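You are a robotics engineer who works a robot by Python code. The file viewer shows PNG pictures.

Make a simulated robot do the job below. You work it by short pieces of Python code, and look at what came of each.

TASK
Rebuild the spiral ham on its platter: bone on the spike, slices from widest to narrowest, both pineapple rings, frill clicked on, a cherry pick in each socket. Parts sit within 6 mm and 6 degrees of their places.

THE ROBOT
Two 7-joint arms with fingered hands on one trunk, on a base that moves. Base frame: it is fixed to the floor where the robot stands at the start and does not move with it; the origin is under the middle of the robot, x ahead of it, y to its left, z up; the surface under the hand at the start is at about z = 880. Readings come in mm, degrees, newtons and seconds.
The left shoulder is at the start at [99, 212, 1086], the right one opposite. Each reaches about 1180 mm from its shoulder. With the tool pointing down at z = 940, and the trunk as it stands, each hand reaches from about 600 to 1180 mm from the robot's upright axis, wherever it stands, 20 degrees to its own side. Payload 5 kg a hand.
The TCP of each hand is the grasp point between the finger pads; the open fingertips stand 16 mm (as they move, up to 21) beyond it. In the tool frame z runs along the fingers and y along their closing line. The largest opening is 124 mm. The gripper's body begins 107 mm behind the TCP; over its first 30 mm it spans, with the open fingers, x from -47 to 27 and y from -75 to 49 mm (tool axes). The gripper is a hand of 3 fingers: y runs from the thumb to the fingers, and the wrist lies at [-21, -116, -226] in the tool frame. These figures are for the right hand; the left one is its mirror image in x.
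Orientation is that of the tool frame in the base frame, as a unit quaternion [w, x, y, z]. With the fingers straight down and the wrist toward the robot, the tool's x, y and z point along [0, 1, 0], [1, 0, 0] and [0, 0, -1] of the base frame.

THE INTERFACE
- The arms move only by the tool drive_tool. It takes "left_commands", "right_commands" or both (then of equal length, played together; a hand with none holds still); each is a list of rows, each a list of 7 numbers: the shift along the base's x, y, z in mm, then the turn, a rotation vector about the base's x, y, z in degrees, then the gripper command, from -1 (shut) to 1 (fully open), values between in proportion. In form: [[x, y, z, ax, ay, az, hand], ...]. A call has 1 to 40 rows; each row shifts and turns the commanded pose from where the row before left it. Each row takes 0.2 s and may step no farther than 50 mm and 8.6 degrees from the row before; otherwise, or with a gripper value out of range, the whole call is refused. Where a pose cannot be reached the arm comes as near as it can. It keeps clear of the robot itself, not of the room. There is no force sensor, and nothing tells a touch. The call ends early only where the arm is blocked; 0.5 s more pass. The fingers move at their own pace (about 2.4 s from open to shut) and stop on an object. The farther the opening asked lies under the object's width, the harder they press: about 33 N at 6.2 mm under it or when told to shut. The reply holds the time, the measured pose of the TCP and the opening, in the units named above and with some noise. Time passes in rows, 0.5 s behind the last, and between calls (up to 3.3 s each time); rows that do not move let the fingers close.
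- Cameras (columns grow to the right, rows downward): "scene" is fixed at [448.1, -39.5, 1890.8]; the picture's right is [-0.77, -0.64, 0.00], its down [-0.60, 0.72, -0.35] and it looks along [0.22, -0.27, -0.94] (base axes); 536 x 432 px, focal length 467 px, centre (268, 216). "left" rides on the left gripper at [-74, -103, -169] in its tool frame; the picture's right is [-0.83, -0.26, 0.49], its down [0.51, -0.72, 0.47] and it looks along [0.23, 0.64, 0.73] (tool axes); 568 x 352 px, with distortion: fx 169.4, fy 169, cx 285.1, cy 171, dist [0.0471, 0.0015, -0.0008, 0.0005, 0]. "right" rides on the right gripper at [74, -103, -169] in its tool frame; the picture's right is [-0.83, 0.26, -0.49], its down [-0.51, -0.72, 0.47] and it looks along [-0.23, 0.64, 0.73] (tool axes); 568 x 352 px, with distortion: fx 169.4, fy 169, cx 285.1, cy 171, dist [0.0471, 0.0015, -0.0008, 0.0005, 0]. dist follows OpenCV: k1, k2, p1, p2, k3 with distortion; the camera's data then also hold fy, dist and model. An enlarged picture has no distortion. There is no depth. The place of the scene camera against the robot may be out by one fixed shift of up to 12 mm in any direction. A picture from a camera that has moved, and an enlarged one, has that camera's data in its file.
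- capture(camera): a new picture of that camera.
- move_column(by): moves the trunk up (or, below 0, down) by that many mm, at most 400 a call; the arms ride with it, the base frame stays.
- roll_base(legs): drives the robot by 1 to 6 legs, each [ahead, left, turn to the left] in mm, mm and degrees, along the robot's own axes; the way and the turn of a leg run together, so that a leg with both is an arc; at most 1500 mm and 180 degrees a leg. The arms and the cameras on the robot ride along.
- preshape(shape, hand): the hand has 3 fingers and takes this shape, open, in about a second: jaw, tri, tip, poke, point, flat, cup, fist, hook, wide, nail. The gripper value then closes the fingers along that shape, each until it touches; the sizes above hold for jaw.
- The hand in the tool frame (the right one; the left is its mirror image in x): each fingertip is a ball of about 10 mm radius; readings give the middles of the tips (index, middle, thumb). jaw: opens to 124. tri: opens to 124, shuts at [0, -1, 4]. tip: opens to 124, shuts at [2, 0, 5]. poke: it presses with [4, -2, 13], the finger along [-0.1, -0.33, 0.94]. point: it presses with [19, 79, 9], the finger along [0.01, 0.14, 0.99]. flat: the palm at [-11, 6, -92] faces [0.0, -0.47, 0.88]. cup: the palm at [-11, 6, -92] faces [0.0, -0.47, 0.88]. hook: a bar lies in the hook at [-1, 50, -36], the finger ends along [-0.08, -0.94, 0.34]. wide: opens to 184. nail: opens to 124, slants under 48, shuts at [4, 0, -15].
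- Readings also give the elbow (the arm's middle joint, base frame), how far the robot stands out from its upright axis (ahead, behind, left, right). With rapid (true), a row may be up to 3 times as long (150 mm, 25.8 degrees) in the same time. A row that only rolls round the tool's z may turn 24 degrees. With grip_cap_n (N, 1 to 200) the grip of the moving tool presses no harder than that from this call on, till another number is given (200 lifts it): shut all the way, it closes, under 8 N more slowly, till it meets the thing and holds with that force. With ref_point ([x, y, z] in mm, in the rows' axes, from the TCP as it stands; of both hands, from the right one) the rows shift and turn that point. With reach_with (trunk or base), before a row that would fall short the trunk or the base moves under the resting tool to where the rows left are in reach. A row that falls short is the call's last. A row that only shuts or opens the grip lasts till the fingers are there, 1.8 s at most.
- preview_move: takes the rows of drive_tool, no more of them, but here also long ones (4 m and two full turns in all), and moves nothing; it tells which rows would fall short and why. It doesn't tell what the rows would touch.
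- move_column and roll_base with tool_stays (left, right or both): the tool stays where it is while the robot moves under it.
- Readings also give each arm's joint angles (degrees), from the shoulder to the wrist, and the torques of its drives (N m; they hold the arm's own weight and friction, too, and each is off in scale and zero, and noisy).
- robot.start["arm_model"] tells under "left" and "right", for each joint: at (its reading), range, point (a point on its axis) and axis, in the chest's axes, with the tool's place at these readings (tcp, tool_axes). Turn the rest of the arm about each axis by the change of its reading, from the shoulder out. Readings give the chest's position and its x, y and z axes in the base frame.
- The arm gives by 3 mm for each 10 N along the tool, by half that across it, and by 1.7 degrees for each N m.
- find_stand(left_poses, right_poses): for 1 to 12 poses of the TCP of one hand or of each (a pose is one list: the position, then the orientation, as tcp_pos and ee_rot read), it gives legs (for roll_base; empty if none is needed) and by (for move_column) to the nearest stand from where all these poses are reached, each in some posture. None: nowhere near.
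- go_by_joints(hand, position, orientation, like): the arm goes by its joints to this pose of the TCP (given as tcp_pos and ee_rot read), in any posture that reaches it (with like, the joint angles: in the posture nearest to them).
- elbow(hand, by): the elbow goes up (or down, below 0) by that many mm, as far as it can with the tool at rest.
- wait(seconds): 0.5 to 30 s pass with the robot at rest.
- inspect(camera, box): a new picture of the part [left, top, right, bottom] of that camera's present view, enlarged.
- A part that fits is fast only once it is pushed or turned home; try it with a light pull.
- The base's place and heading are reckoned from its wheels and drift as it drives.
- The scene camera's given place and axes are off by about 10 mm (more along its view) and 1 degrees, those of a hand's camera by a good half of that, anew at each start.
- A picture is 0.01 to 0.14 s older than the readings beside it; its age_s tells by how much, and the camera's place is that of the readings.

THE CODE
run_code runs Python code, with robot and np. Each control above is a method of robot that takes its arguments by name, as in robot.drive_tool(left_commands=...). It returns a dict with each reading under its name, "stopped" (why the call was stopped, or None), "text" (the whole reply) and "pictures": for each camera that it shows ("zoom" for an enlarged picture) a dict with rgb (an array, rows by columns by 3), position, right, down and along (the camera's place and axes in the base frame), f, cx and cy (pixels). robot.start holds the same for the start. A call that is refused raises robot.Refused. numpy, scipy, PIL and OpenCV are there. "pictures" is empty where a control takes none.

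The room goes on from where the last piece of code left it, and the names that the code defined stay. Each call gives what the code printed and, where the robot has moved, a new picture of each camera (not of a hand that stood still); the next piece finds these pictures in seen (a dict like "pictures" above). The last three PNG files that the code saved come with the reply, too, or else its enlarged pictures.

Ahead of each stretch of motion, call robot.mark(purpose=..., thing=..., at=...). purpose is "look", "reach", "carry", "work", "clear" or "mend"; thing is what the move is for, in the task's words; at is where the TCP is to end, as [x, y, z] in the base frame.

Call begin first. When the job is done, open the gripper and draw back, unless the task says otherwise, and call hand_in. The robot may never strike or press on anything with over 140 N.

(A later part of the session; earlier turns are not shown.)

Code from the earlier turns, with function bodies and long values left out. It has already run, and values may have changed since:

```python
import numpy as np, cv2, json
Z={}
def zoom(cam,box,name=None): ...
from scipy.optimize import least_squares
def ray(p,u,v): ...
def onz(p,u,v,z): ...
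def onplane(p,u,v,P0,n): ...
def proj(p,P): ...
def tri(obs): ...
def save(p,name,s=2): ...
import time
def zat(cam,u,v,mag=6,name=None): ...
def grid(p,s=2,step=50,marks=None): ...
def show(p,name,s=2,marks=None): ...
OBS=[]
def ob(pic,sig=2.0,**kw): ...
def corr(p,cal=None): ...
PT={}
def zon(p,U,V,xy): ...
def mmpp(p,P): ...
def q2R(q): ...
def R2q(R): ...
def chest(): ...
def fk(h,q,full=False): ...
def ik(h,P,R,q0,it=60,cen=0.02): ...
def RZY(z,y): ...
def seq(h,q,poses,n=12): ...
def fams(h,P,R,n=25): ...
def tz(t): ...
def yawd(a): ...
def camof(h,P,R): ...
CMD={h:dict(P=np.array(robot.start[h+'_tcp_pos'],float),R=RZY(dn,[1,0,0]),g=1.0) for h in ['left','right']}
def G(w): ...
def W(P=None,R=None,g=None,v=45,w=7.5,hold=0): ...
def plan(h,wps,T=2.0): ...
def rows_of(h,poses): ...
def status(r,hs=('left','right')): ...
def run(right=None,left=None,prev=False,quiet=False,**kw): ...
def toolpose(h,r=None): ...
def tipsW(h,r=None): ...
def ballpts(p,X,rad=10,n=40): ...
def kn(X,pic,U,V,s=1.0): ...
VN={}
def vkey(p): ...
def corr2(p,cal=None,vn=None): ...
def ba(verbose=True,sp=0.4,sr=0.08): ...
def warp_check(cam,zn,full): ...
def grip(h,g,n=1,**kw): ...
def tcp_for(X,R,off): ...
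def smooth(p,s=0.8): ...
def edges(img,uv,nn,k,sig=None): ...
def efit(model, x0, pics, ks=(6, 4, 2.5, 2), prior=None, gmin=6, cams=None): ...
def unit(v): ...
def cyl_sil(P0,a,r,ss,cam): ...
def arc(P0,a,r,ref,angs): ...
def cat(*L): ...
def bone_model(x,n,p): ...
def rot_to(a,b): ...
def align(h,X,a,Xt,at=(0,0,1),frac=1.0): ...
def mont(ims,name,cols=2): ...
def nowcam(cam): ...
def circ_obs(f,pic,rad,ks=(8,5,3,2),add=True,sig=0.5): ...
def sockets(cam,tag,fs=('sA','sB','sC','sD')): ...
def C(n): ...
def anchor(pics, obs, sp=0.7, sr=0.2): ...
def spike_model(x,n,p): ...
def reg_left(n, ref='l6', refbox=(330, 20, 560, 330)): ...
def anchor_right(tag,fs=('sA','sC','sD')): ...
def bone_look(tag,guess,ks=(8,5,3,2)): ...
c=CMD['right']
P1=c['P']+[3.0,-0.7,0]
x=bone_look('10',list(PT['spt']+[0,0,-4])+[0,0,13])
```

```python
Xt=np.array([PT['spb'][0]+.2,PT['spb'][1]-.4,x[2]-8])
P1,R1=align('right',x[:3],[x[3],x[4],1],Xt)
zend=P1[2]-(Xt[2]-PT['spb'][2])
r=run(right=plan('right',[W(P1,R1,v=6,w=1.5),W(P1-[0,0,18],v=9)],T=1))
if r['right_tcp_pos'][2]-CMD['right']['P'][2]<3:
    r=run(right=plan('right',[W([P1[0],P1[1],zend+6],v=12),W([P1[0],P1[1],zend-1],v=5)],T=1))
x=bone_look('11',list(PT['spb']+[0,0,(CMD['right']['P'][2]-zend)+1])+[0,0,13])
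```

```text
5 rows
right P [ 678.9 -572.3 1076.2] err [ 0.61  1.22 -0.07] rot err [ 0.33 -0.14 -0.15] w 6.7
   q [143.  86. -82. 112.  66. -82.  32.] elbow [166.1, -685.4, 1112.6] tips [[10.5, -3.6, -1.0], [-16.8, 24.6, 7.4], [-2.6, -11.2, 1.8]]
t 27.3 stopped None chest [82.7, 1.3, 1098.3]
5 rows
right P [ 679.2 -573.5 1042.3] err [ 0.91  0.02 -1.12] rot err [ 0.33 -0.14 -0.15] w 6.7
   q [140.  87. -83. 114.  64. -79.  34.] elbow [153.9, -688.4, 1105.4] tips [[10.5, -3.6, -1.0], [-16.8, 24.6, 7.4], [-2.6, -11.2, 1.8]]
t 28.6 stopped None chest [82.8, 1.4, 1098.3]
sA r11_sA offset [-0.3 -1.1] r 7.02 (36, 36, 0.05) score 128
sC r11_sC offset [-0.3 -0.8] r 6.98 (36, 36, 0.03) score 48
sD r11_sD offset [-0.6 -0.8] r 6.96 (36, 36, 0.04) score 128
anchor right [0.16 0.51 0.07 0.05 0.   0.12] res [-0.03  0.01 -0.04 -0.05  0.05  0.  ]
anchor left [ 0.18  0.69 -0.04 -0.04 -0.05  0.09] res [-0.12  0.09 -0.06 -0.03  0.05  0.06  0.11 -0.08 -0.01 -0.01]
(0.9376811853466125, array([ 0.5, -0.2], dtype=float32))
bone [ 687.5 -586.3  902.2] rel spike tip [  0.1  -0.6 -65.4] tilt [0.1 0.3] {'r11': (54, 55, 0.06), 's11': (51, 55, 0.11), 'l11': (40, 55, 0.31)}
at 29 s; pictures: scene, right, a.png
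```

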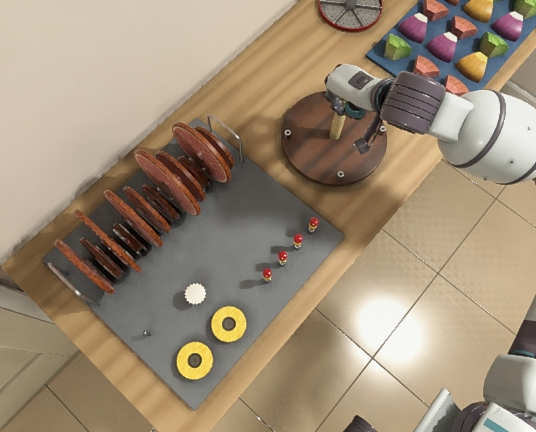

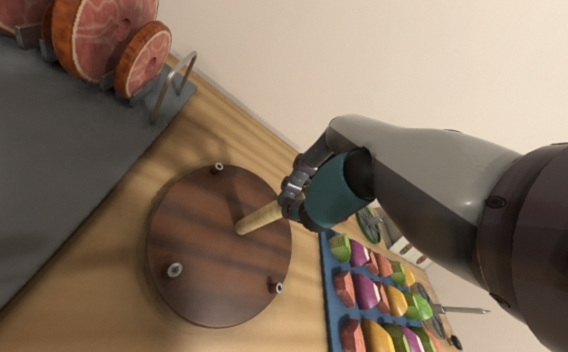

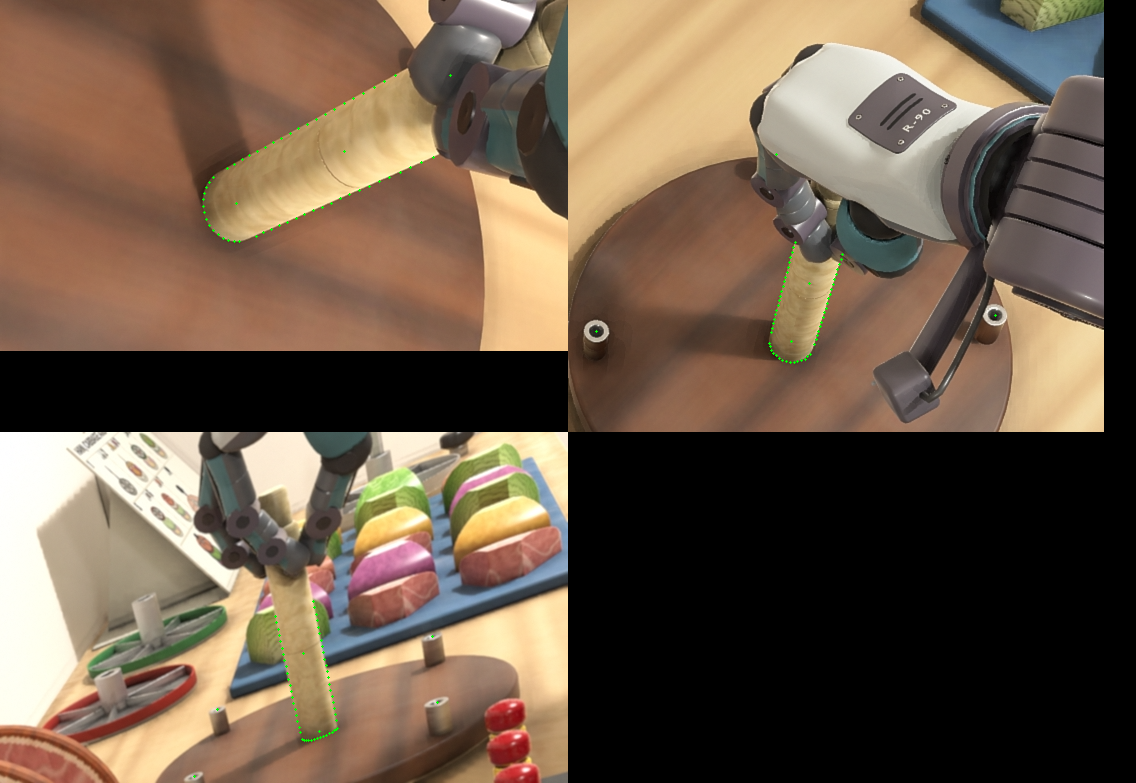

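```python
c=CMD['right']
robot.mark(purpose='work',thing='bone',at=(c['P']-[0,0,5]).tolist())
r=run(right=[(c['P']-[0,0,3],c['R'],-1.),(c['P']-[0,0,6],c['R'],-1.)])
x=bone_look('12',list(x))
```

```text
2 rows
right P [ 678.3 -572.  1041. ] err [0.01 1.52 3.58] rot err [-0.02 -0.43 -0.14] w 6.8
   q [139.  87. -83. 114.  63. -78.  34.] elbow [155.4, -687.7, 1108.2] tips [[9.1, -3.6, -1.5], [-18.3, 26.6, 7.9], [-3.3, -11.8, 0.8]]
t 29.3 stopped None chest [81.6, 0.4, 1099.4]
sA r12_sA offset [-0.5 -1.2] r 7.04 (36, 36, 0.05) score 127
sC r12_sC offset [-0.7 -1.2] r 7.0 (36, 36, 0.06) score 56
sD r12_sD offset [-0.7 -1.6] r 6.97 (36, 36, 0.06) score 129
anchor right [ 0.49  0.52 -0.14  0.12 -0.03  0.03] res [-0.04  0.04 -0.03 -0.12  0.04  0.02]
anchor left [ 0.55 -0.43 -0.04 -0.05 -0.13  0.12] res [ 0.03 -0.03  0.21 -0.03 -0.21  0.   -0.01 -0.01 -0.04  0.05]
(0.931568174990078, array([-0.2,  0.9], dtype=float32))
bone [ 687.7 -586.5  901.6] rel spike tip [  0.4  -0.8 -66. ] tilt [-0.   0.4] {'r12': (54, 55, 0.04), 's12': (51, 55, 0.11), 'l12': (34, 55, 0.28)}
at 29 s; pictures: scene, a.png
```

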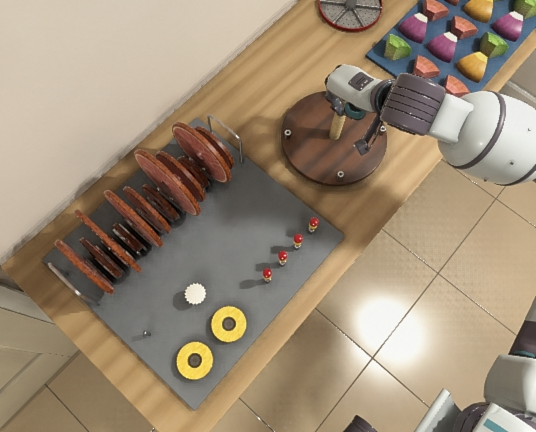

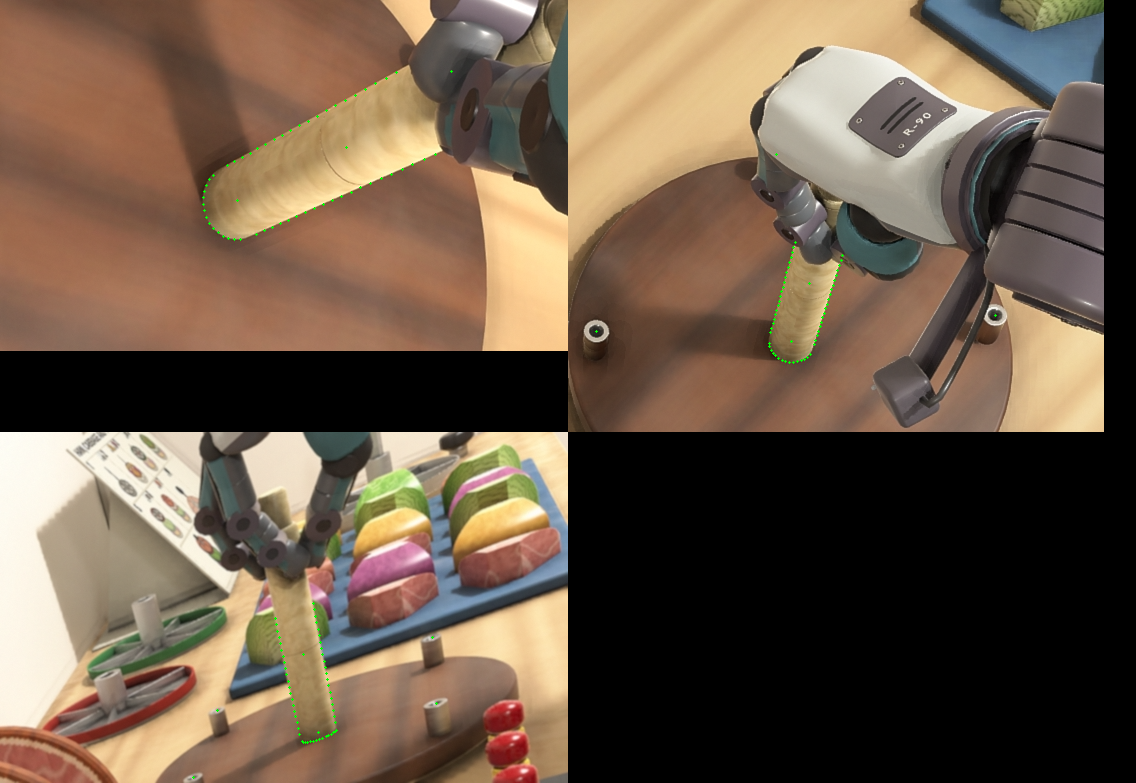

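```python
OBS[:]=[o for o in OBS if not(o[0] in('h1','h2') and o[1]=='s_picks') and o[0] not in('c4',)]
OBS[:]=[(o[0],o[1],o[2],o[3],o[4]*(2.5 if o[0] in('hl','hl2','hf','bb','spb','c1','c2','c3') else 1)) for o in OBS]
ba(['spt','spb','sA','sB','sC','sD','c1','bb','d6f','d9f','d9b'],sp=0.6,sr=0.12)
for i,uv in enumerate([(100,250),(140,205),(195,160)]): zat('scene',*uv,4.4,'sR%d'%i)
TH=11.0;CH=2.3
def dn_(x): return unit([x[4],1,x[5]])
def hit_disc(X,cam,c,n,R,t=TH):
    d=X-cam;h=np.zeros(len(X),bool)
    for off in (-t/2+CH,0,t/2-CH):
        den=d@n;s=((c+off*n-cam)@n)/np.where(np.abs(den)<1e-9,1e-9,den);Q=cam+s[:,None]*d
        h|=(s>0)&(s<0.999)&(np.linalg.norm(Q-c-off*n,axis=1)<R+1)
    return h
def disc_sil(c,n,R,cam,angs,ref=np.array([0,0,1.]),t=TH):
    v=unit(ref-n*(ref@n));w=np.cross(n,v);a=np.radians(angs);N=np.outer(np.cos(a),v)+np.outer(np.sin(a),w);Tn=np.cross(n,N)
    d=unit(c+R*N-cam);m=unit(np.cross(d,Tn));m*=np.sign(np.sum(m*N,1))[:,None]
    cand=np.stack([c+(R-CH)*N+n*t/2,c+R*N+n*(t/2-CH),c+R*N-n*(t/2-CH),c+(R-CH)*N-n*t/2],1)
    j=np.einsum('ijk,ik->ij',cand,m).argmax(1)
    return cand[np.arange(len(a)),j],m,Tn
SL={}
R0=[53,83,44,66,88,47,60,74,37,79,51,70]
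for k in range(1,13):
    y=PT['d6f'][1]-9+(k-6)*33.7
    SL[k]=np.array([866+0.024*(y+179),y,891+R0[k-1],R0[k-1],0.024,0.0])
ANG=np.arange(-135,136,5.)
def allmarks(n,ks=None):
    p=C(n);out=[]
    for k in (ks or SL):
        x=SL[k];X=disc_sil(x[:3],dn_(x),x[3],p['position'],ANG)[0];out.append(proj(p,X[vis(k,X,p['position'])]))
    return out
def vis(k,X,cam):
    ok=np.ones(len(X),bool)
    for j,xx in SL.items():
        if j!=k: ok&=~hit_disc(X,cam,xx[:3],dn_(xx),xx[3])
    return ok
show(Z['r2_rack'],'a.png',marks=allmarks('r2_rack'));show(Z['sR1'],'b.png',marks=allmarks('sR1'))
```

```text
scene [-4.47  0.36 -9.7  -0.4   0.65 -0.73] sd [3.18 2.73 1.63 0.16 0.18 0.09]
right [-3.87  4.36 -7.65 -0.03  0.42 -0.28] sd [0.84 0.9  1.1  0.14 0.15 0.1 ]
left [-0.75 -1.89  6.19  0.4  -0.16  0.49] sd [1.58 1.24 2.01 0.15 0.16 0.17]
view noise max [0.32 0.57 0.48 0.08 0.12 0.06]
bb [693.9  39.6 891.3] sd [0.9 0.9 1.6]
c1 [ 514.3 -399.4  891.4] sd [1.1 1.3 1.5]
d6f [ 826.6 -171.9  914.2] sd [1.9 1.4 5.2]
d9b [908.4 -69.7 916.6] sd [2.7 1.2 5.3]
d9f [827.9 -68.7 916.6] sd [2.  1.1 5.2]
sA [ 770.1 -507.1  924.1] sd [1.  0.9 1.2]
sB [ 765.7 -668.8  924. ] sd [1.1 1.2 1.3]
sC [ 608.1 -502.7  924.2] sd [0.9 0.8 1.2]
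sD [ 603.8 -664.5  924.4] sd [1.  1.1 1.3]
spb [ 686.7 -585.6  903.6] sd [1.1 1.1 1.7]
spt [ 686.7 -585.6  967.8] sd [1.  1.  1.3]
rms mm 0.8964528104885661
[('bb', 'l3_bone', [-0.2, -1.3]), ('hl', 'l3_bone', [0.6, 2.9]), ('hl2', 'l3_bone', [0.9, 2.4]), ('c1', 'l3_bone', [-0.6, -2.9]), ('hl2', 'l3_rack', [0.9, 2.5]), ('hl', 'l3_rack', [1.5, 2.5]), ('bb', 'r2_bone', [-0.5, -2.2]), ('c3', 'r_end6', [0.2, -1.3]), ('c2', 's_left', [-0.5, 1.5]), ('known', 'l3_bone', [1.9, -0.7]), ('known', 'l3_bone', [2.1, -0.0]), ('known', 'r2_th', [1.6, -2.5]), ('known', 's2_tips', [-2.4, -1.1])]
at 29 s; pictures: a.png, b.png
```

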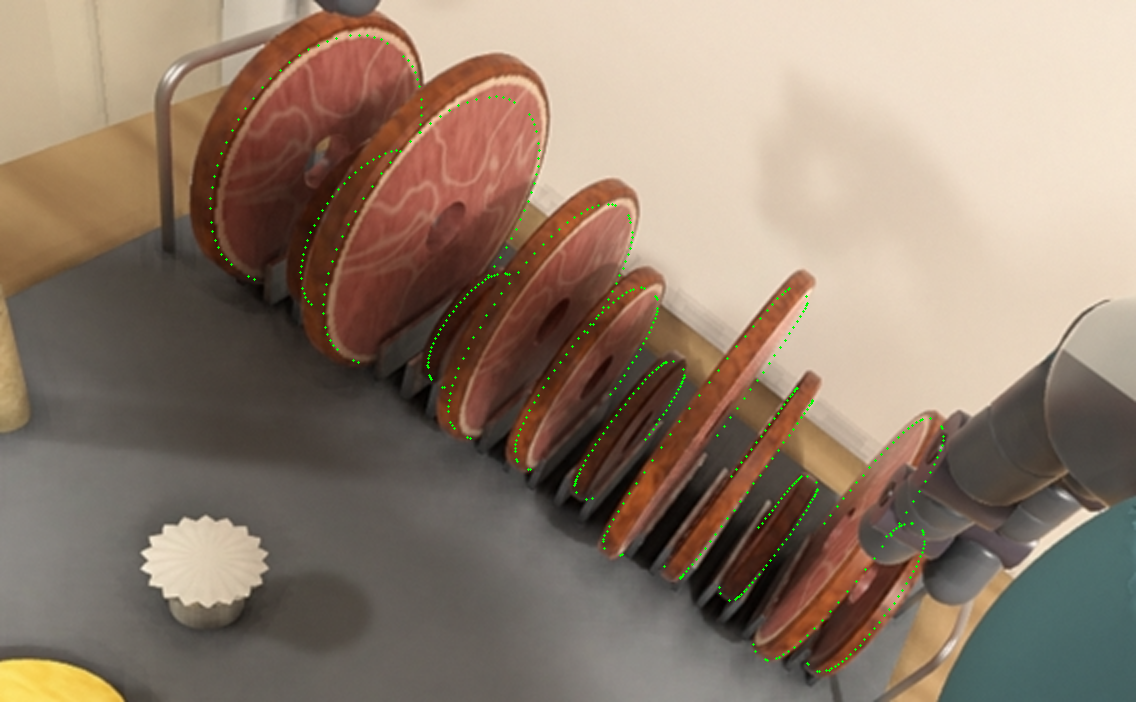

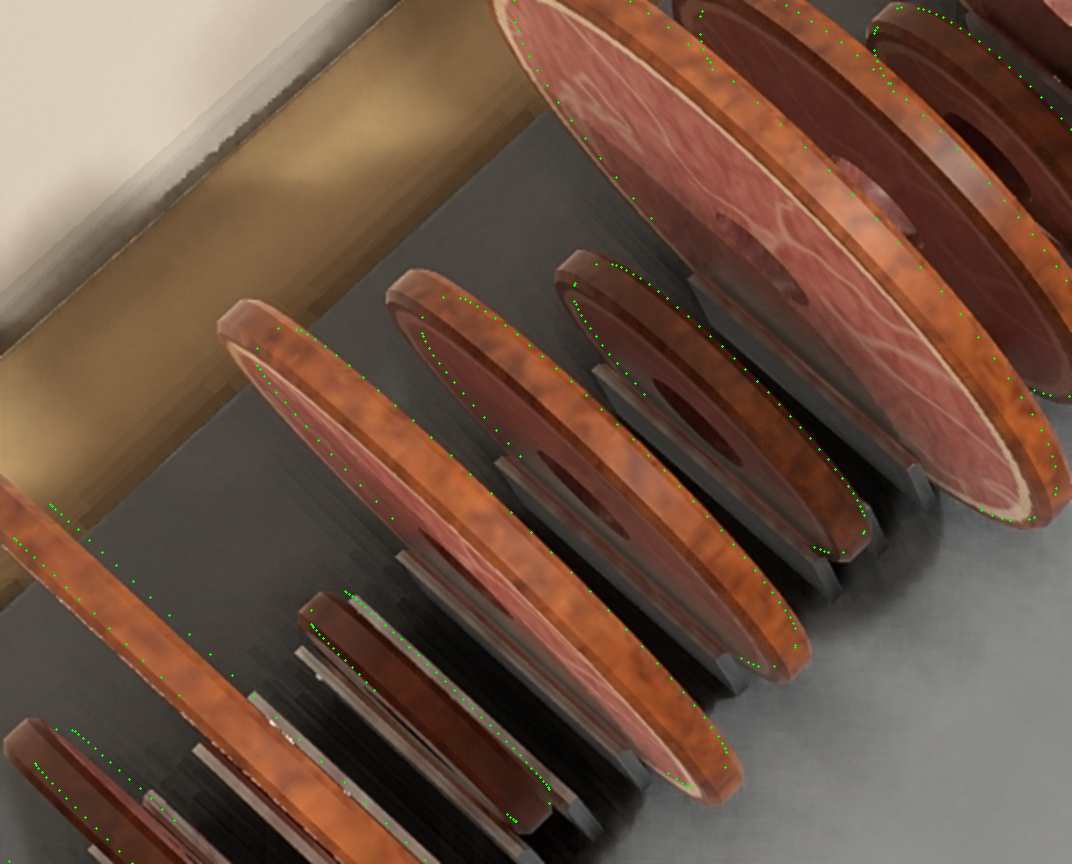

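```python
R0=[59,86,46,68,91,50,64,77,41,82,55,73]
for k in range(1,13):
    y=-179.5+(k-6)*34.4
    SL[k]=np.array([867+0.024*(y+179),y,891+R0[k-1],R0[k-1],0.024,0.0])
def gradmag(n):
    p=Z[n]
    if 'gx' not in p:
        s=smooth(p,1.2);p['gx']=np.gradient(s,axis=1);p['gy']=np.gradient(s,axis=0)
    return p['gx'],p['gy']
def score(n,cam,X,Tn):
    uv=proj(cam,X);tn=proj(cam,X+.1*Tn)-uv;nn=unit(np.stack([tn[:,1],-tn[:,0]],1));gx,gy=gradmag(n);H,Wd=gx.shape[:2]
    ok=(uv[:,0]>1)&(uv[:,0]<Wd-1)&(uv[:,1]>1)&(uv[:,1]<H-1)
    if not ok.any(): return 0
    i=uv[ok].astype(int);g=gx[i[:,1],i[:,0]]*nn[ok,:1]+gy[i[:,1],i[:,0]]*nn[ok,1:]
    return np.minimum(np.linalg.norm(g,axis=1),10).sum()
def fit_slice(k,pics,search=True,free=False):
    cams={n:C(n) for n in pics};x=SL[k].copy()
    masks={n:vis(k,disc_sil(x[:3],dn_(x),x[3],cams[n]['position'],ANG)[0],cams[n]['position']) for n in pics}
    use=[n for n in pics if masks[n].sum()>2]
    m=lambda x,n,p: disc_sil(x[:3],dn_(x),x[3],p['position'],ANG[masks[n]])
    if search:
        best=(-1,None)
        for dR in np.arange(-3,3.1,1):
            for dx in np.arange(-4,4.1,2):
                for dy in np.arange(-3,3.1,1):
                    xx=x+[dx,dy,dR,dR,0,0];s=0
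                    for n in use:
                        if n[0]=='s': X,N,Tn=m(xx,n,cams[n]);s+=score(n,cams[n],X,Tn)
                    if s>best[0]: best=(s,xx)
        x=best[1]
    x,info=efit(m,x,use,ks=(4,3,2,2),cams=cams,gmin=4,prior=lambda x:[(x[2]-x[3]-891)/1.5,(x[4]-0.024)/0.02,x[5]/0.02])
    SL[k]=x;return info
t0=time.time()
for k in [5,2,10,8,12,4,7,1,11,6,3,9]:
    info=fit_slice(k,['sR0','sR1','sR2','r2_rack','r_rackB'])
    print(k,SL[k][:4],'base',round(SL[k][2]-SL[k][3],1),np.degrees(SL[k][4:]),{n:v[0] for n,v in info.items()})
print(time.time()-t0)
show(Z['r2_rack'],'a.png',marks=allmarks('r2_rack'));mont([grid(Z[n],1,marks=allmarks(n)) for n in ('sR0','sR1','sR2')],'b.png')
```

```text
5 [ 865.  -214.   984.4   93.9] base 890.6 [0.9 0.1] {'sR0': 0, 'sR1': 35, 'sR2': 39, 'r2_rack': 34, 'r_rackB': 39}
2 [ 863.  -316.   976.6   85.5] base 891.1 [ 0.8 -0. ] {'sR0': 0, 'sR1': 0, 'sR2': 42, 'r2_rack': 27, 'r_rackB': 32}
10 [874.8 -44.1 971.2  82.7] base 888.5 [0.5 0.3] {'sR0': 52, 'sR1': 33, 'sR2': 0, 'r2_rack': 15, 'r_rackB': 14}
8 [ 866.7 -111.9  971.9   81.5] base 890.4 [0.8 0.2] {'sR0': 27, 'sR1': 51, 'sR2': 0, 'r2_rack': 28, 'r_rackB': 35}
12 [869.3  24.4 966.4  76.8] base 889.6 [0.8 0.1] {'sR0': 50, 'sR1': 0, 'sR2': 0, 'r2_rack': 32, 'r_rackB': 0}
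4 [ 865.5 -248.4  961.4   72.5] base 888.9 [ 0.9 -0.1] {'sR0': 0, 'sR1': 20, 'sR2': 43, 'r2_rack': 23, 'r_rackB': 36}
7 [ 866.3 -146.   957.2   67.3] base 889.9 [0.8 0.1] {'sR0': 11, 'sR1': 49, 'sR2': 12, 'r2_rack': 33, 'r_rackB': 29}
1 [ 863.  -350.   952.4   61.6] base 890.8 [ 1.2 -0.1] {'sR0': 0, 'sR1': 0, 'sR2': 29, 'r2_rack': 12, 'r_rackB': 30}
11 [863.9  -8.4 941.7  49.9] base 891.8 [0.3 1.3] {'sR0': 50, 'sR1': 27, 'sR2': 0, 'r2_rack': 11, 'r_rackB': 8}
6 [ 865.5 -180.   941.4   51.1] base 890.3 [ 0.8 -0.2] {'sR0': 0, 'sR1': 46, 'sR2': 35, 'r2_rack': 33, 'r_rackB': 17}
3 [ 863.9 -282.   934.9   45. ] base 889.9 [ 0.9 -0.1] {'sR0': 0, 'sR1': 22, 'sR2': 38, 'r2_rack': 33, 'r_rackB': 17}
9 [866.4 -78.  930.2  38.2] base 892.0 [ 0.2 -0.3] {'sR0': 42, 'sR1': 44, 'sR2': 0, 'r2_rack': 27, 'r_rackB': 6}
10.176617860794067
at 29 s; pictures: a.png, b.png
```

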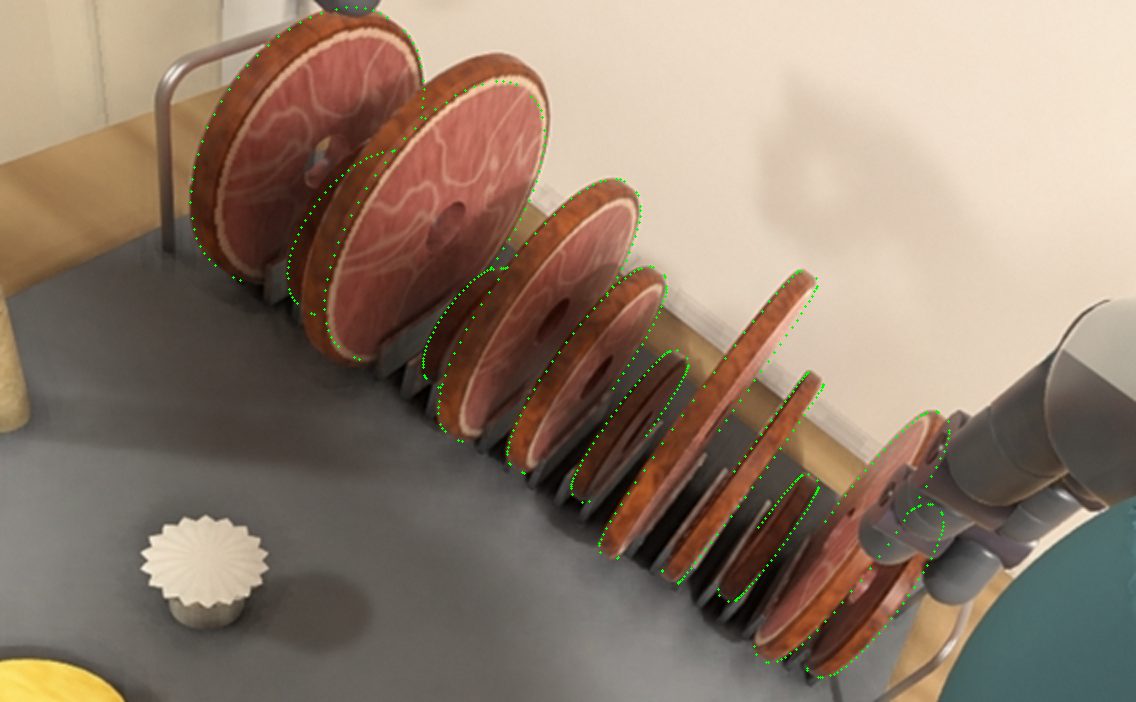

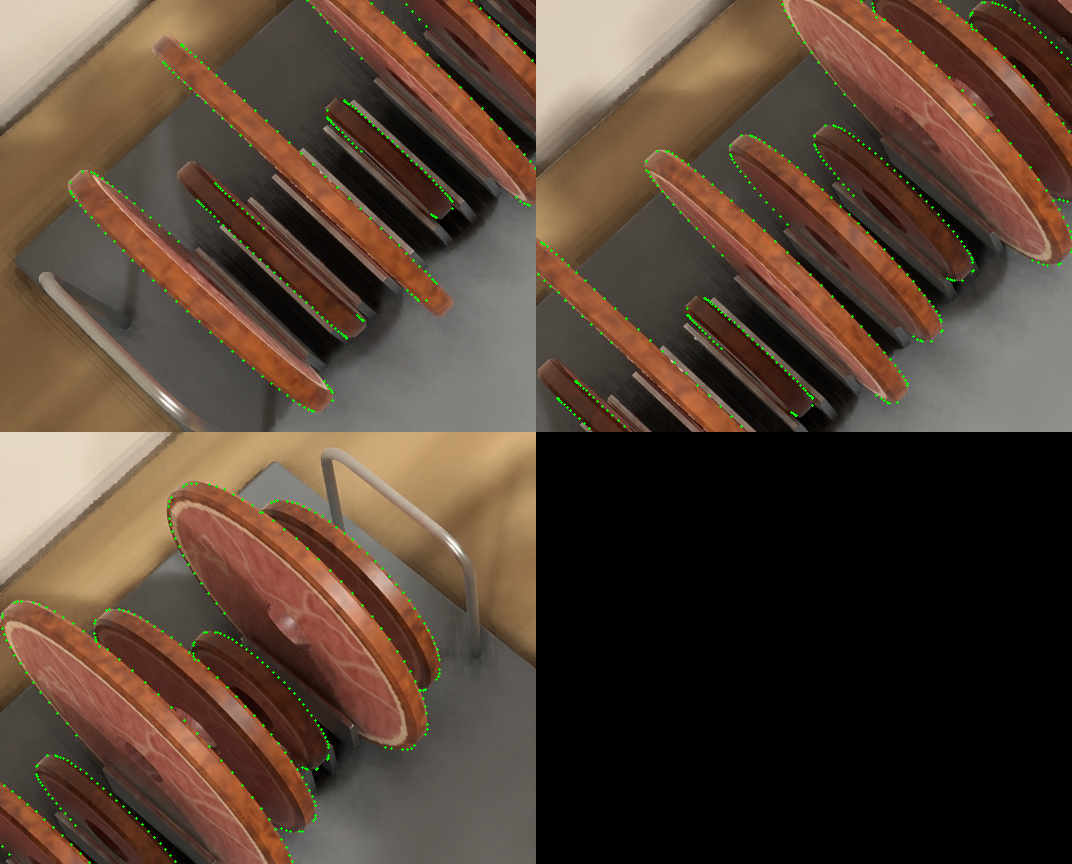

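```python
for k,R_ in [(10,89.5),(11,56.5),(9,39)]:
    y=-180+(k-6)*34.0;SL[k]=np.array([865.6+0.017*(y+180),y,890.2+R_,R_,0.015,0])
def fit2(k,pics):
    cams={n:C(n) for n in pics};x=np.append(SL[k][:6],10.5)
    masks={n:vis(k,disc_sil(x[:3],dn_(x),x[3],cams[n]['position'],ANG)[0],cams[n]['position']) for n in pics}
    use=[n for n in pics if masks[n].sum()>2]
    m=lambda x,n,p: disc_sil(x[:3],dn_(x),x[3],p['position'],ANG[masks[n]],t=x[6])
    x,info=efit(m,x,use,ks=(4,3,2,2),cams=cams,gmin=4,prior=lambda x:[(x[2]-x[3]-890.2)/0.3,(x[4]-0.015)/0.01,x[5]/0.02,(x[6]-10.5)/1])
    SL[k]=x[:6];return x[6],info
for k in [5,10,2,8,12,4,7,1,11,6,3,9]:
    t,info=fit2(k,['sR0','sR1','sR2','r2_rack','r_rackB'])
    print(k,SL[k][:4],'t',round(t,1),np.degrees(SL[k][4:]),{n:v[0] for n,v in info.items()})
show(Z['sR0'],'a.png',marks=allmarks('sR0'));show(Z['l3_rack'],'b.png',marks=allmarks('l3_rack'))
```

```text
5 [ 865.1 -214.   984.3   93.8] t 11.2 [1.  0.1] {'sR0': 0, 'sR1': 33, 'sR2': 39, 'r2_rack': 33, 'r_rackB': 40}
10 [867.8 -43.8 979.9  89.8] t 11.4 [0.8 0.1] {'sR0': 49, 'sR1': 26, 'sR2': 0, 'r2_rack': 39, 'r_rackB': 11}
2 [ 863.3 -316.   976.1   85.6] t 11.2 [ 0.8 -0.1] {'sR0': 0, 'sR1': 0, 'sR2': 43, 'r2_rack': 28, 'r_rackB': 38}
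8 [ 867.  -112.   971.5   81.4] t 11.5 [ 0.9 -0. ] {'sR0': 27, 'sR1': 50, 'sR2': 0, 'r2_rack': 34, 'r_rackB': 38}
12 [869.2  24.4 966.4  76.8] t 10.9 [0.8 0. ] {'sR0': 51, 'sR1': 0, 'sR2': 0, 'r2_rack': 30, 'r_rackB': 0}
4 [ 865.4 -248.4  961.5   72.5] t 10.9 [ 0.9 -0.1] {'sR0': 0, 'sR1': 19, 'sR2': 42, 'r2_rack': 23, 'r_rackB': 36}
7 [ 866.2 -146.   957.3   67.2] t 11.2 [0.8 0. ] {'sR0': 11, 'sR1': 49, 'sR2': 12, 'r2_rack': 36, 'r_rackB': 30}
1 [ 863.1 -350.   952.2   61.8] t 10.9 [ 1.2 -0. ] {'sR0': 0, 'sR1': 0, 'sR2': 25, 'r2_rack': 16, 'r_rackB': 30}
11 [868.2  -9.7 946.2  56.1] t 11.1 [0.9 0.2] {'sR0': 50, 'sR1': 24, 'sR2': 0, 'r2_rack': 12, 'r_rackB': 2}
6 [ 865.5 -180.   941.3   51.1] t 11.1 [ 0.8 -0.2] {'sR0': 0, 'sR1': 43, 'sR2': 35, 'r2_rack': 33, 'r_rackB': 16}
3 [ 864.6 -282.4  933.3   44.8] t 12.2 [ 1.2 -0.9] {'sR0': 0, 'sR1': 21, 'sR2': 38, 'r2_rack': 36, 'r_rackB': 18}
9 [867.4 -78.8 928.2  38.7] t 12.0 [ 0.7 -2.4] {'sR0': 38, 'sR1': 38, 'sR2': 0, 'r2_rack': 18, 'r_rackB': 6}
at 29 s; pictures: a.png, b.png
```

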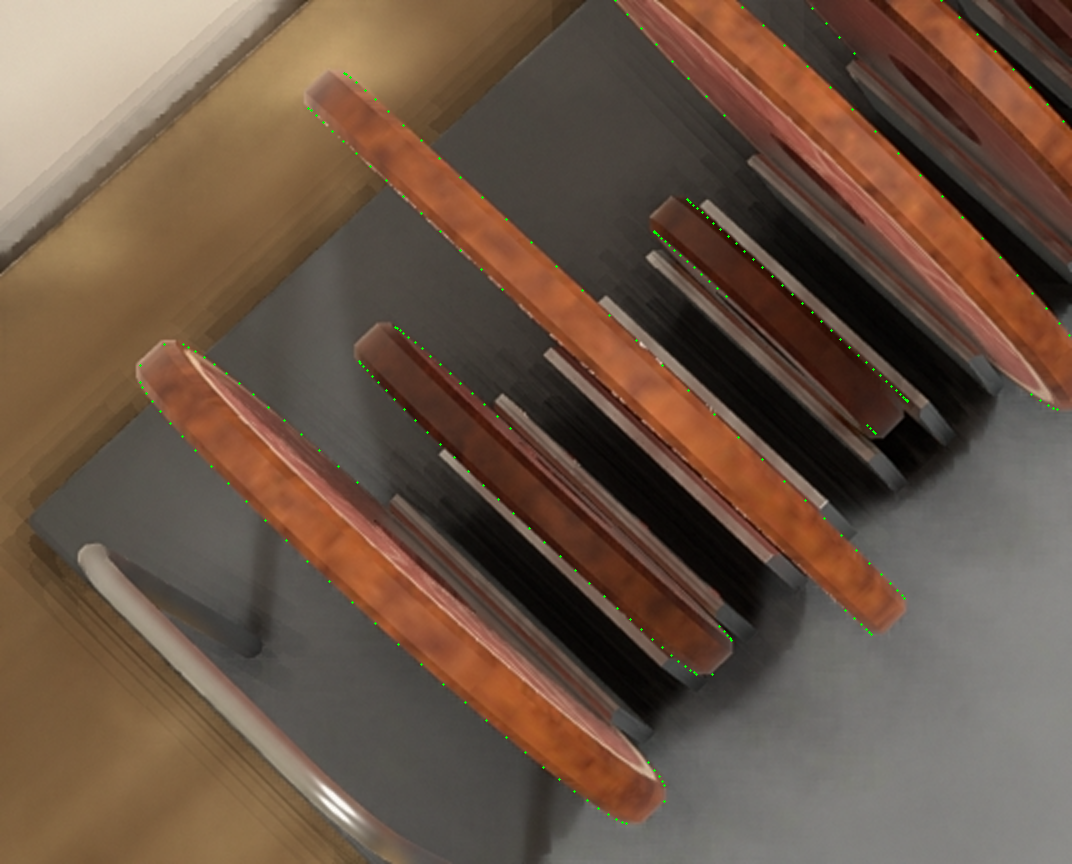

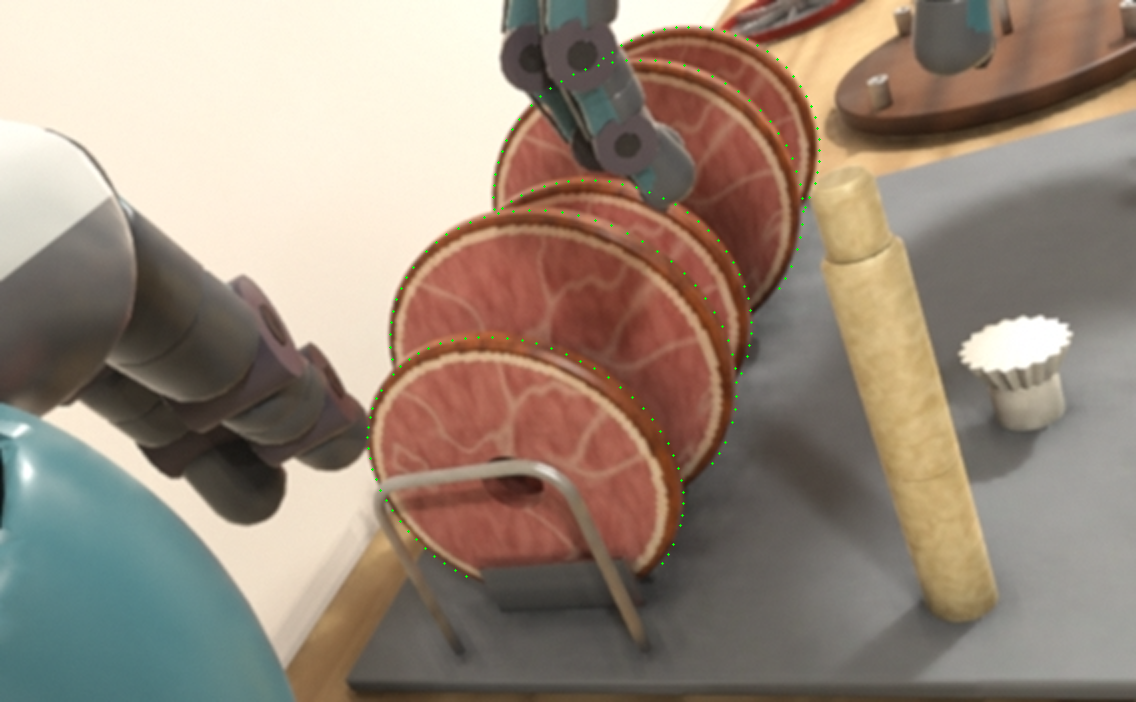

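```python
ORDER=[5,10,2,8,12,4,7,1,11,6,3,9]
ns=['r12','s12','l12']
anchor(['r12'],[(o[1],PT[o[0]],o[2],o[3]) for o in OBS if o[1].startswith('r12')])
x,info=efit(bone_model,[687,-586,901.6,0,0,13],['r12','s12'],ks=(4,3,2),prior=lambda x:[(x[5]-13)/0.1]);print(x,np.degrees(x[3:5]),info)
P,R=toolpose('right');a=unit([x[3],x[4],1])
for h in (135,140,160,186): print(h,R.T@(x[:3]+h*a-P))
for t_ in tipsW('right'):
    d=t_-x[:3];print(np.linalg.norm(d-a*(d@a)),d@a)
print(R.round(2))
p=zat('left',372,62,6,'l13');show(p,'a.png',marks=[ballpts(corr(p),X) for X in tipsW('right')])
p=zat('right',295,195,6,'r13');show(p,'b.png',marks=[ballpts(corr(p),X) for X in tipsW('right')])
```

```text
anchor right [ 0.26  0.26 -0.28  0.1   0.02 -0.02] res [-0.03  0.05 -0.02 -0.08  0.01  0.02]
[ 687.  -586.3  902.1   -0.     0.    13. ] [-0.4  0.8] {'r12': (54, 55, 0.05), 's12': (50, 55, 0.1)}
135 [-9.4  9.5  7.3]
140 [-10.4  10.2   2.5]
160 [-14.1  12.7 -17. ]
186 [-19.   16.1 -42.3]
24.111026474275867 138.4150349121731
18.973013306315938 138.3036744349979
22.989422751272162 137.46494255400407
[[ 0.2  1.   0.1]
 [ 1.  -0.2 -0.2]
 [-0.2  0.1 -1. ]]
at 29 s; pictures: a.png, b.png
```

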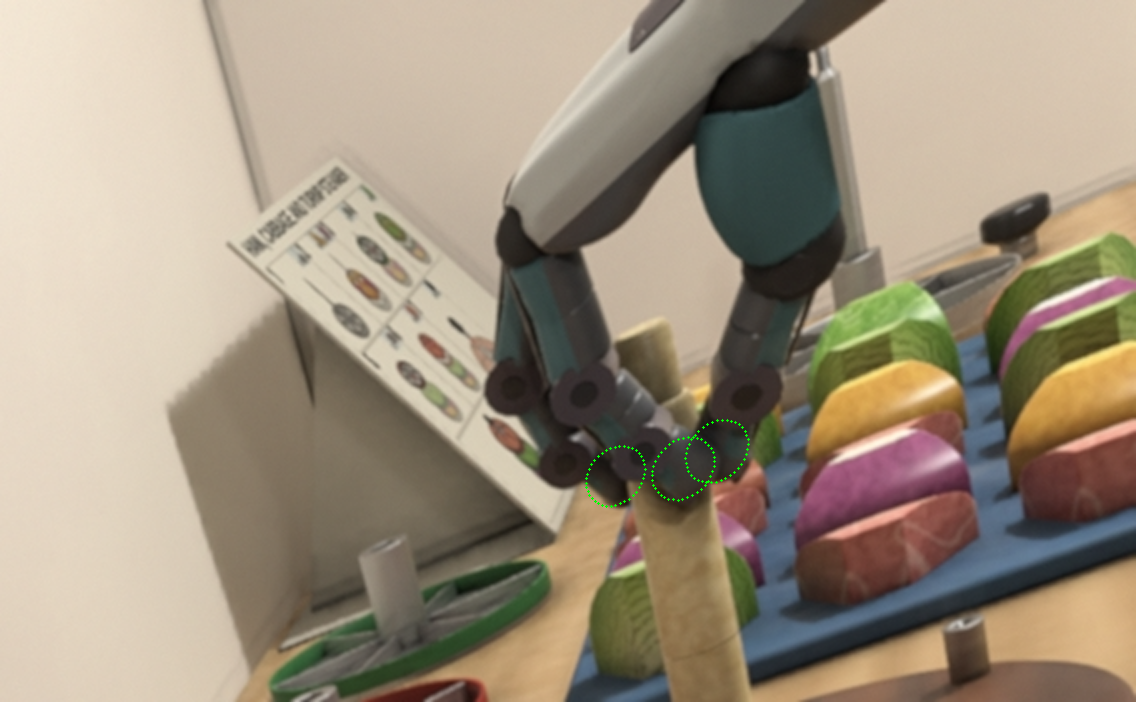

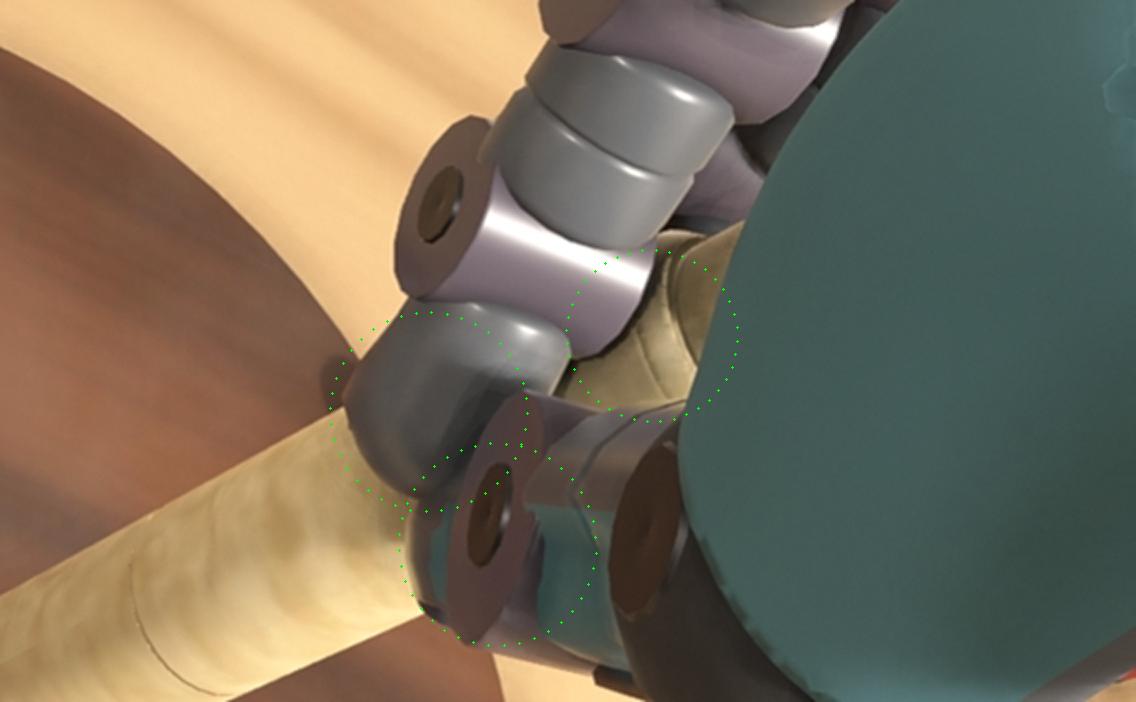

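```python
c=CMD['right']
robot.mark(purpose='clear',thing='bone',at=(c['P']+[0,0,95]).tolist())
P1=c['P']+[0,0,4]
poses=[(P1,c['R'],-1.),(P1+1.5*c['R'][:,0],c['R'],G(20)),(P1+3*c['R'][:,0]+[0,0,1],c['R'],G(40)),(P1+3*c['R'][:,0]+[0,0,2],c['R'],G(60)),(P1+3*c['R'][:,0]+[0,0,3]+5*c['R'][:,1],c['R'],G(64))]
r=run(right=poses)
def rack_pose(k,d,tilt=30,xo=-2.0):
    s=SL[k];n=dn_(s);R=RZY(np.array(tz(tilt))-n*(np.array(tz(tilt))@n),n)
    return s[:3]-R[:,2]*(s[3]-d+4.5)-xo*R[:,0],R
Pk,Rk=rack_pose(5,28);print(Pk)
c=CMD['right']
pr=plan('right',[W(c['P']+[0,0,90],v=28),W(Pk-Rk[:,2]*95+[0,-25,0],Rk,G(30),v=40),W(Pk-Rk[:,2]*52,Rk,G(26),v=22)])
r=run(right=pr,prev=True)
```

```text
5 rows
right P [ 685.1 -570.8 1043.9] err [ 1.3   0.81 -0.56] rot err [ 0.25 -0.04 -0.01] w 62.7
   q [139.  86. -83. 113.  64. -79.  34.] elbow [161.8, -686.0, 1105.9] tips [[9.0, 40.5, 4.9], [-16.3, 42.4, 4.6], [-0.4, -42.2, 2.6]]
t 31.6 stopped None chest [82.7, 0.9, 1098.3]
[ 828.2 -213.5 1044.2]
21 rows; every row is in reach
right fingertips at the last pose, as now bent (base frame): [[798.0, -172.0, 1080.0], [819.0, -172.0, 1092.0], [803.0, -256.0, 1086.0]]
at 32 s; pictures: scene, right
```

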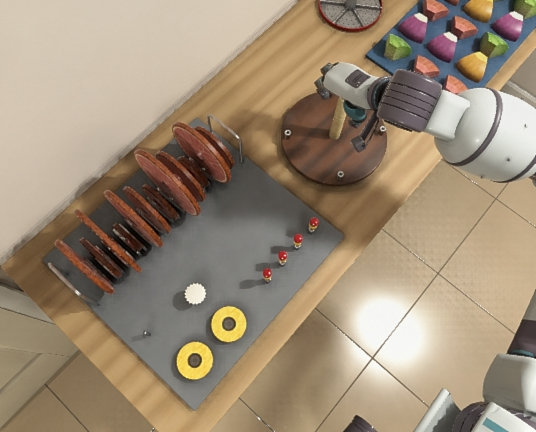

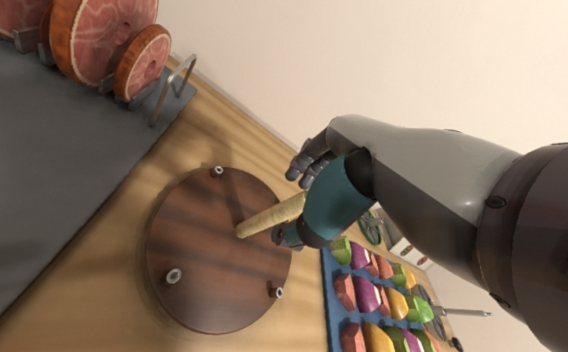

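```python
robot.mark(purpose='reach',thing='widest ham slice',at=Pk.tolist())
r=run(right=pr)
T=tipsW('right')
p=zat('right',280,225,3,'r14');show(p,'a.png',marks=allmarks('r14')+[ballpts(C('r14'),X) for X in T])
p=zat('scene',350,105,4.2,'s14');
p=zat('left',372,72,6,'l14');show(p,'b.png')
p=zat('left',310,110,5,'l14b');show(p,'c.png',marks=allmarks('l14b')+[ballpts(C('l14b'),X) for X in T])
```

```text
21 rows
right P [ 802.7 -212.1 1087.7] err [ 0.46  1.04 -1.5 ] rot err [-0.23 -0.02  0.2 ] w 25.9
   q [137.  57. -79.  99. 109. -63. -56.] elbow [383.1, -594.3, 1148.0] tips [[7.4, 22.6, 5.3], [-14.3, 23.3, 4.3], [-0.1, -24.4, 3.6]]
t 36.2 stopped None chest [83.6, -1.2, 1095.5]
at 36 s; pictures: scene, right, a.png, b.png, c.png
```

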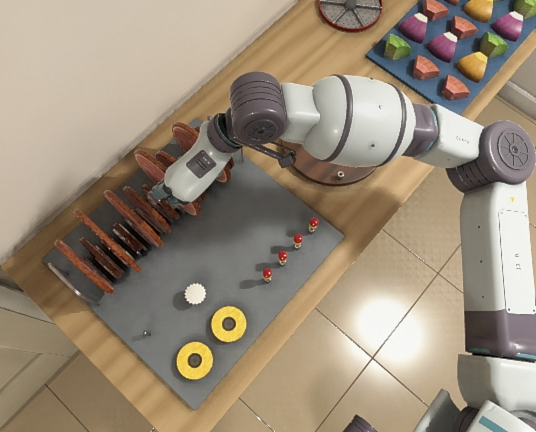

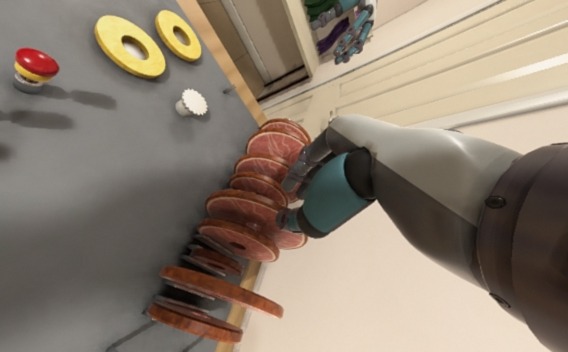

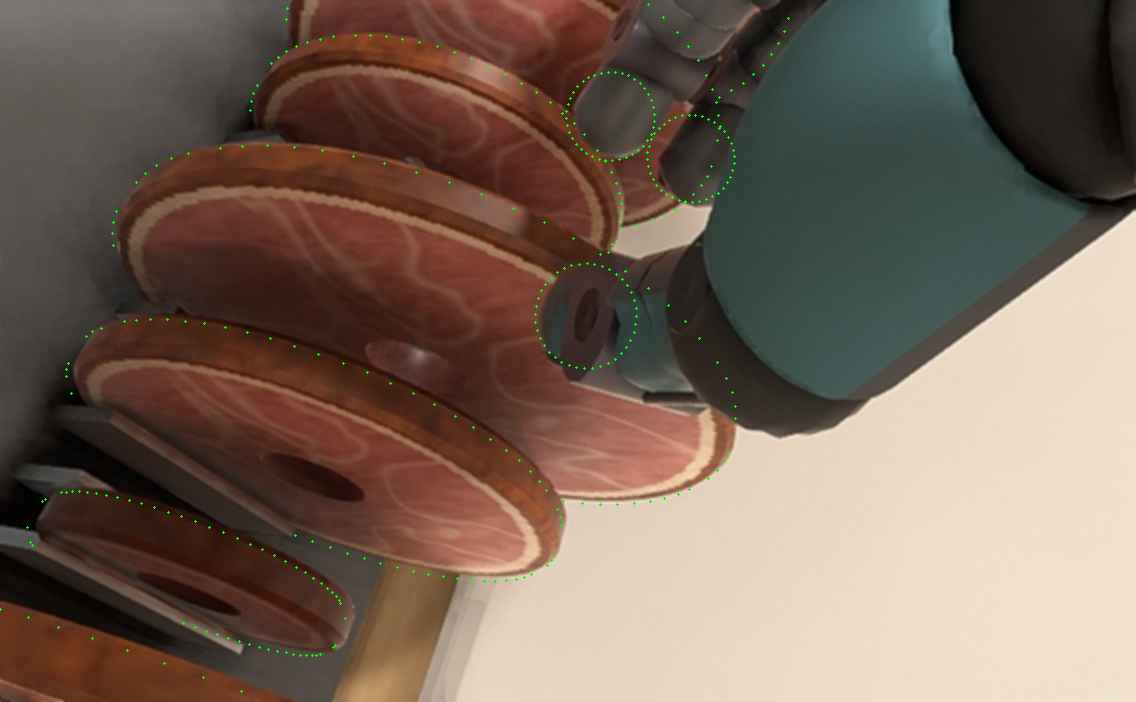

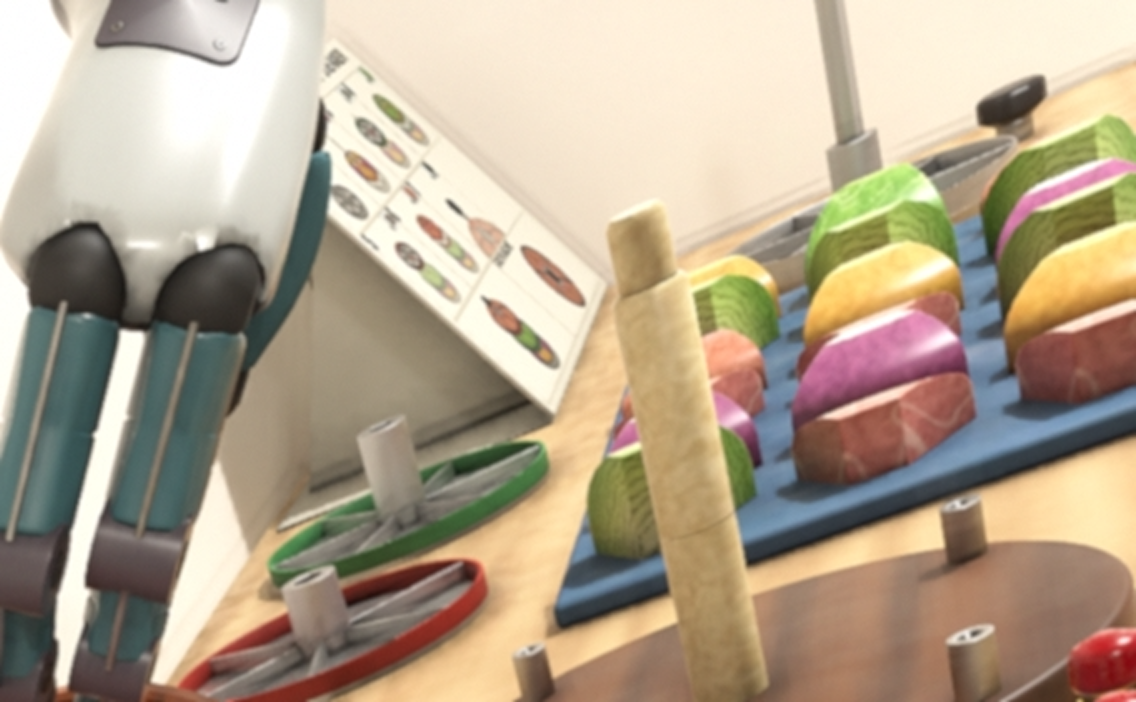

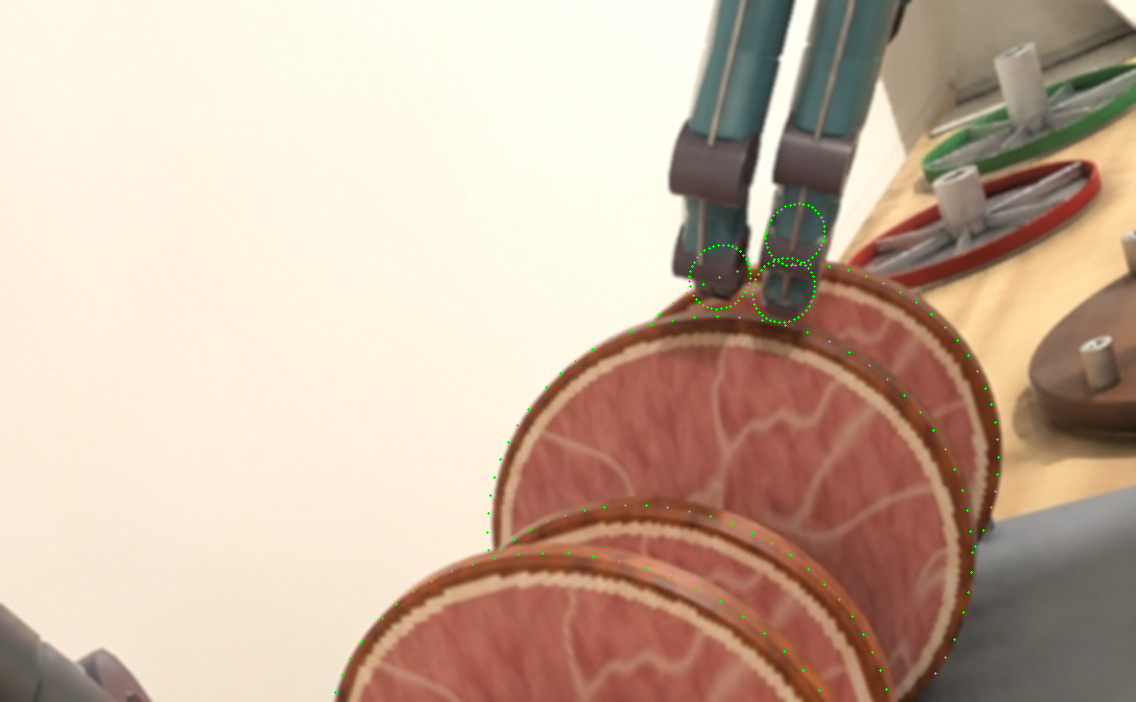

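```python
zat('right',150,45,4,'r14_rings');zat('right',192,103,6,'r14_frill')
r=run(right=plan('right',[W(Pk,Rk,G(23),v=18)],T=1.5))
r=grip('right',-1.,1)
T=tipsW('right')
p=zat('right',270,215,3,'r15');show(p,'a.png',marks=allmarks('r15')+[ballpts(C('r15'),X) for X in T])
```

```text
5 rows
right P [ 826.4 -214.7 1042.4] err [-1.83 -1.18 -1.77] rot err [-0.12 -0.02  0.23] w 24.0
   q [133.  56. -80.  97. 107. -60. -59.] elbow [389.7, -589.6, 1133.4] tips [[7.9, 21.1, 3.8], [-15.0, 21.9, 4.7], [-0.5, -22.7, 4.0]]
t 37.7 stopped None chest [83.3, -0.4, 1102.7]
1 rows
right P [ 826.6 -214.7 1042.4] err [-1.63 -1.18 -1.77] rot err [-0.12 -0.02  0.23] w 5.6
   q [133.  56. -80.  97. 107. -60. -59.] elbow [389.7, -589.6, 1133.4] tips [[7.7, 11.2, 5.4], [-15.8, 11.7, 3.9], [-0.7, -13.6, 3.4]]
t 39.0 stopped None chest [83.6, -0.4, 1102.7]
at 39 s; pictures: scene, right, a.png
```

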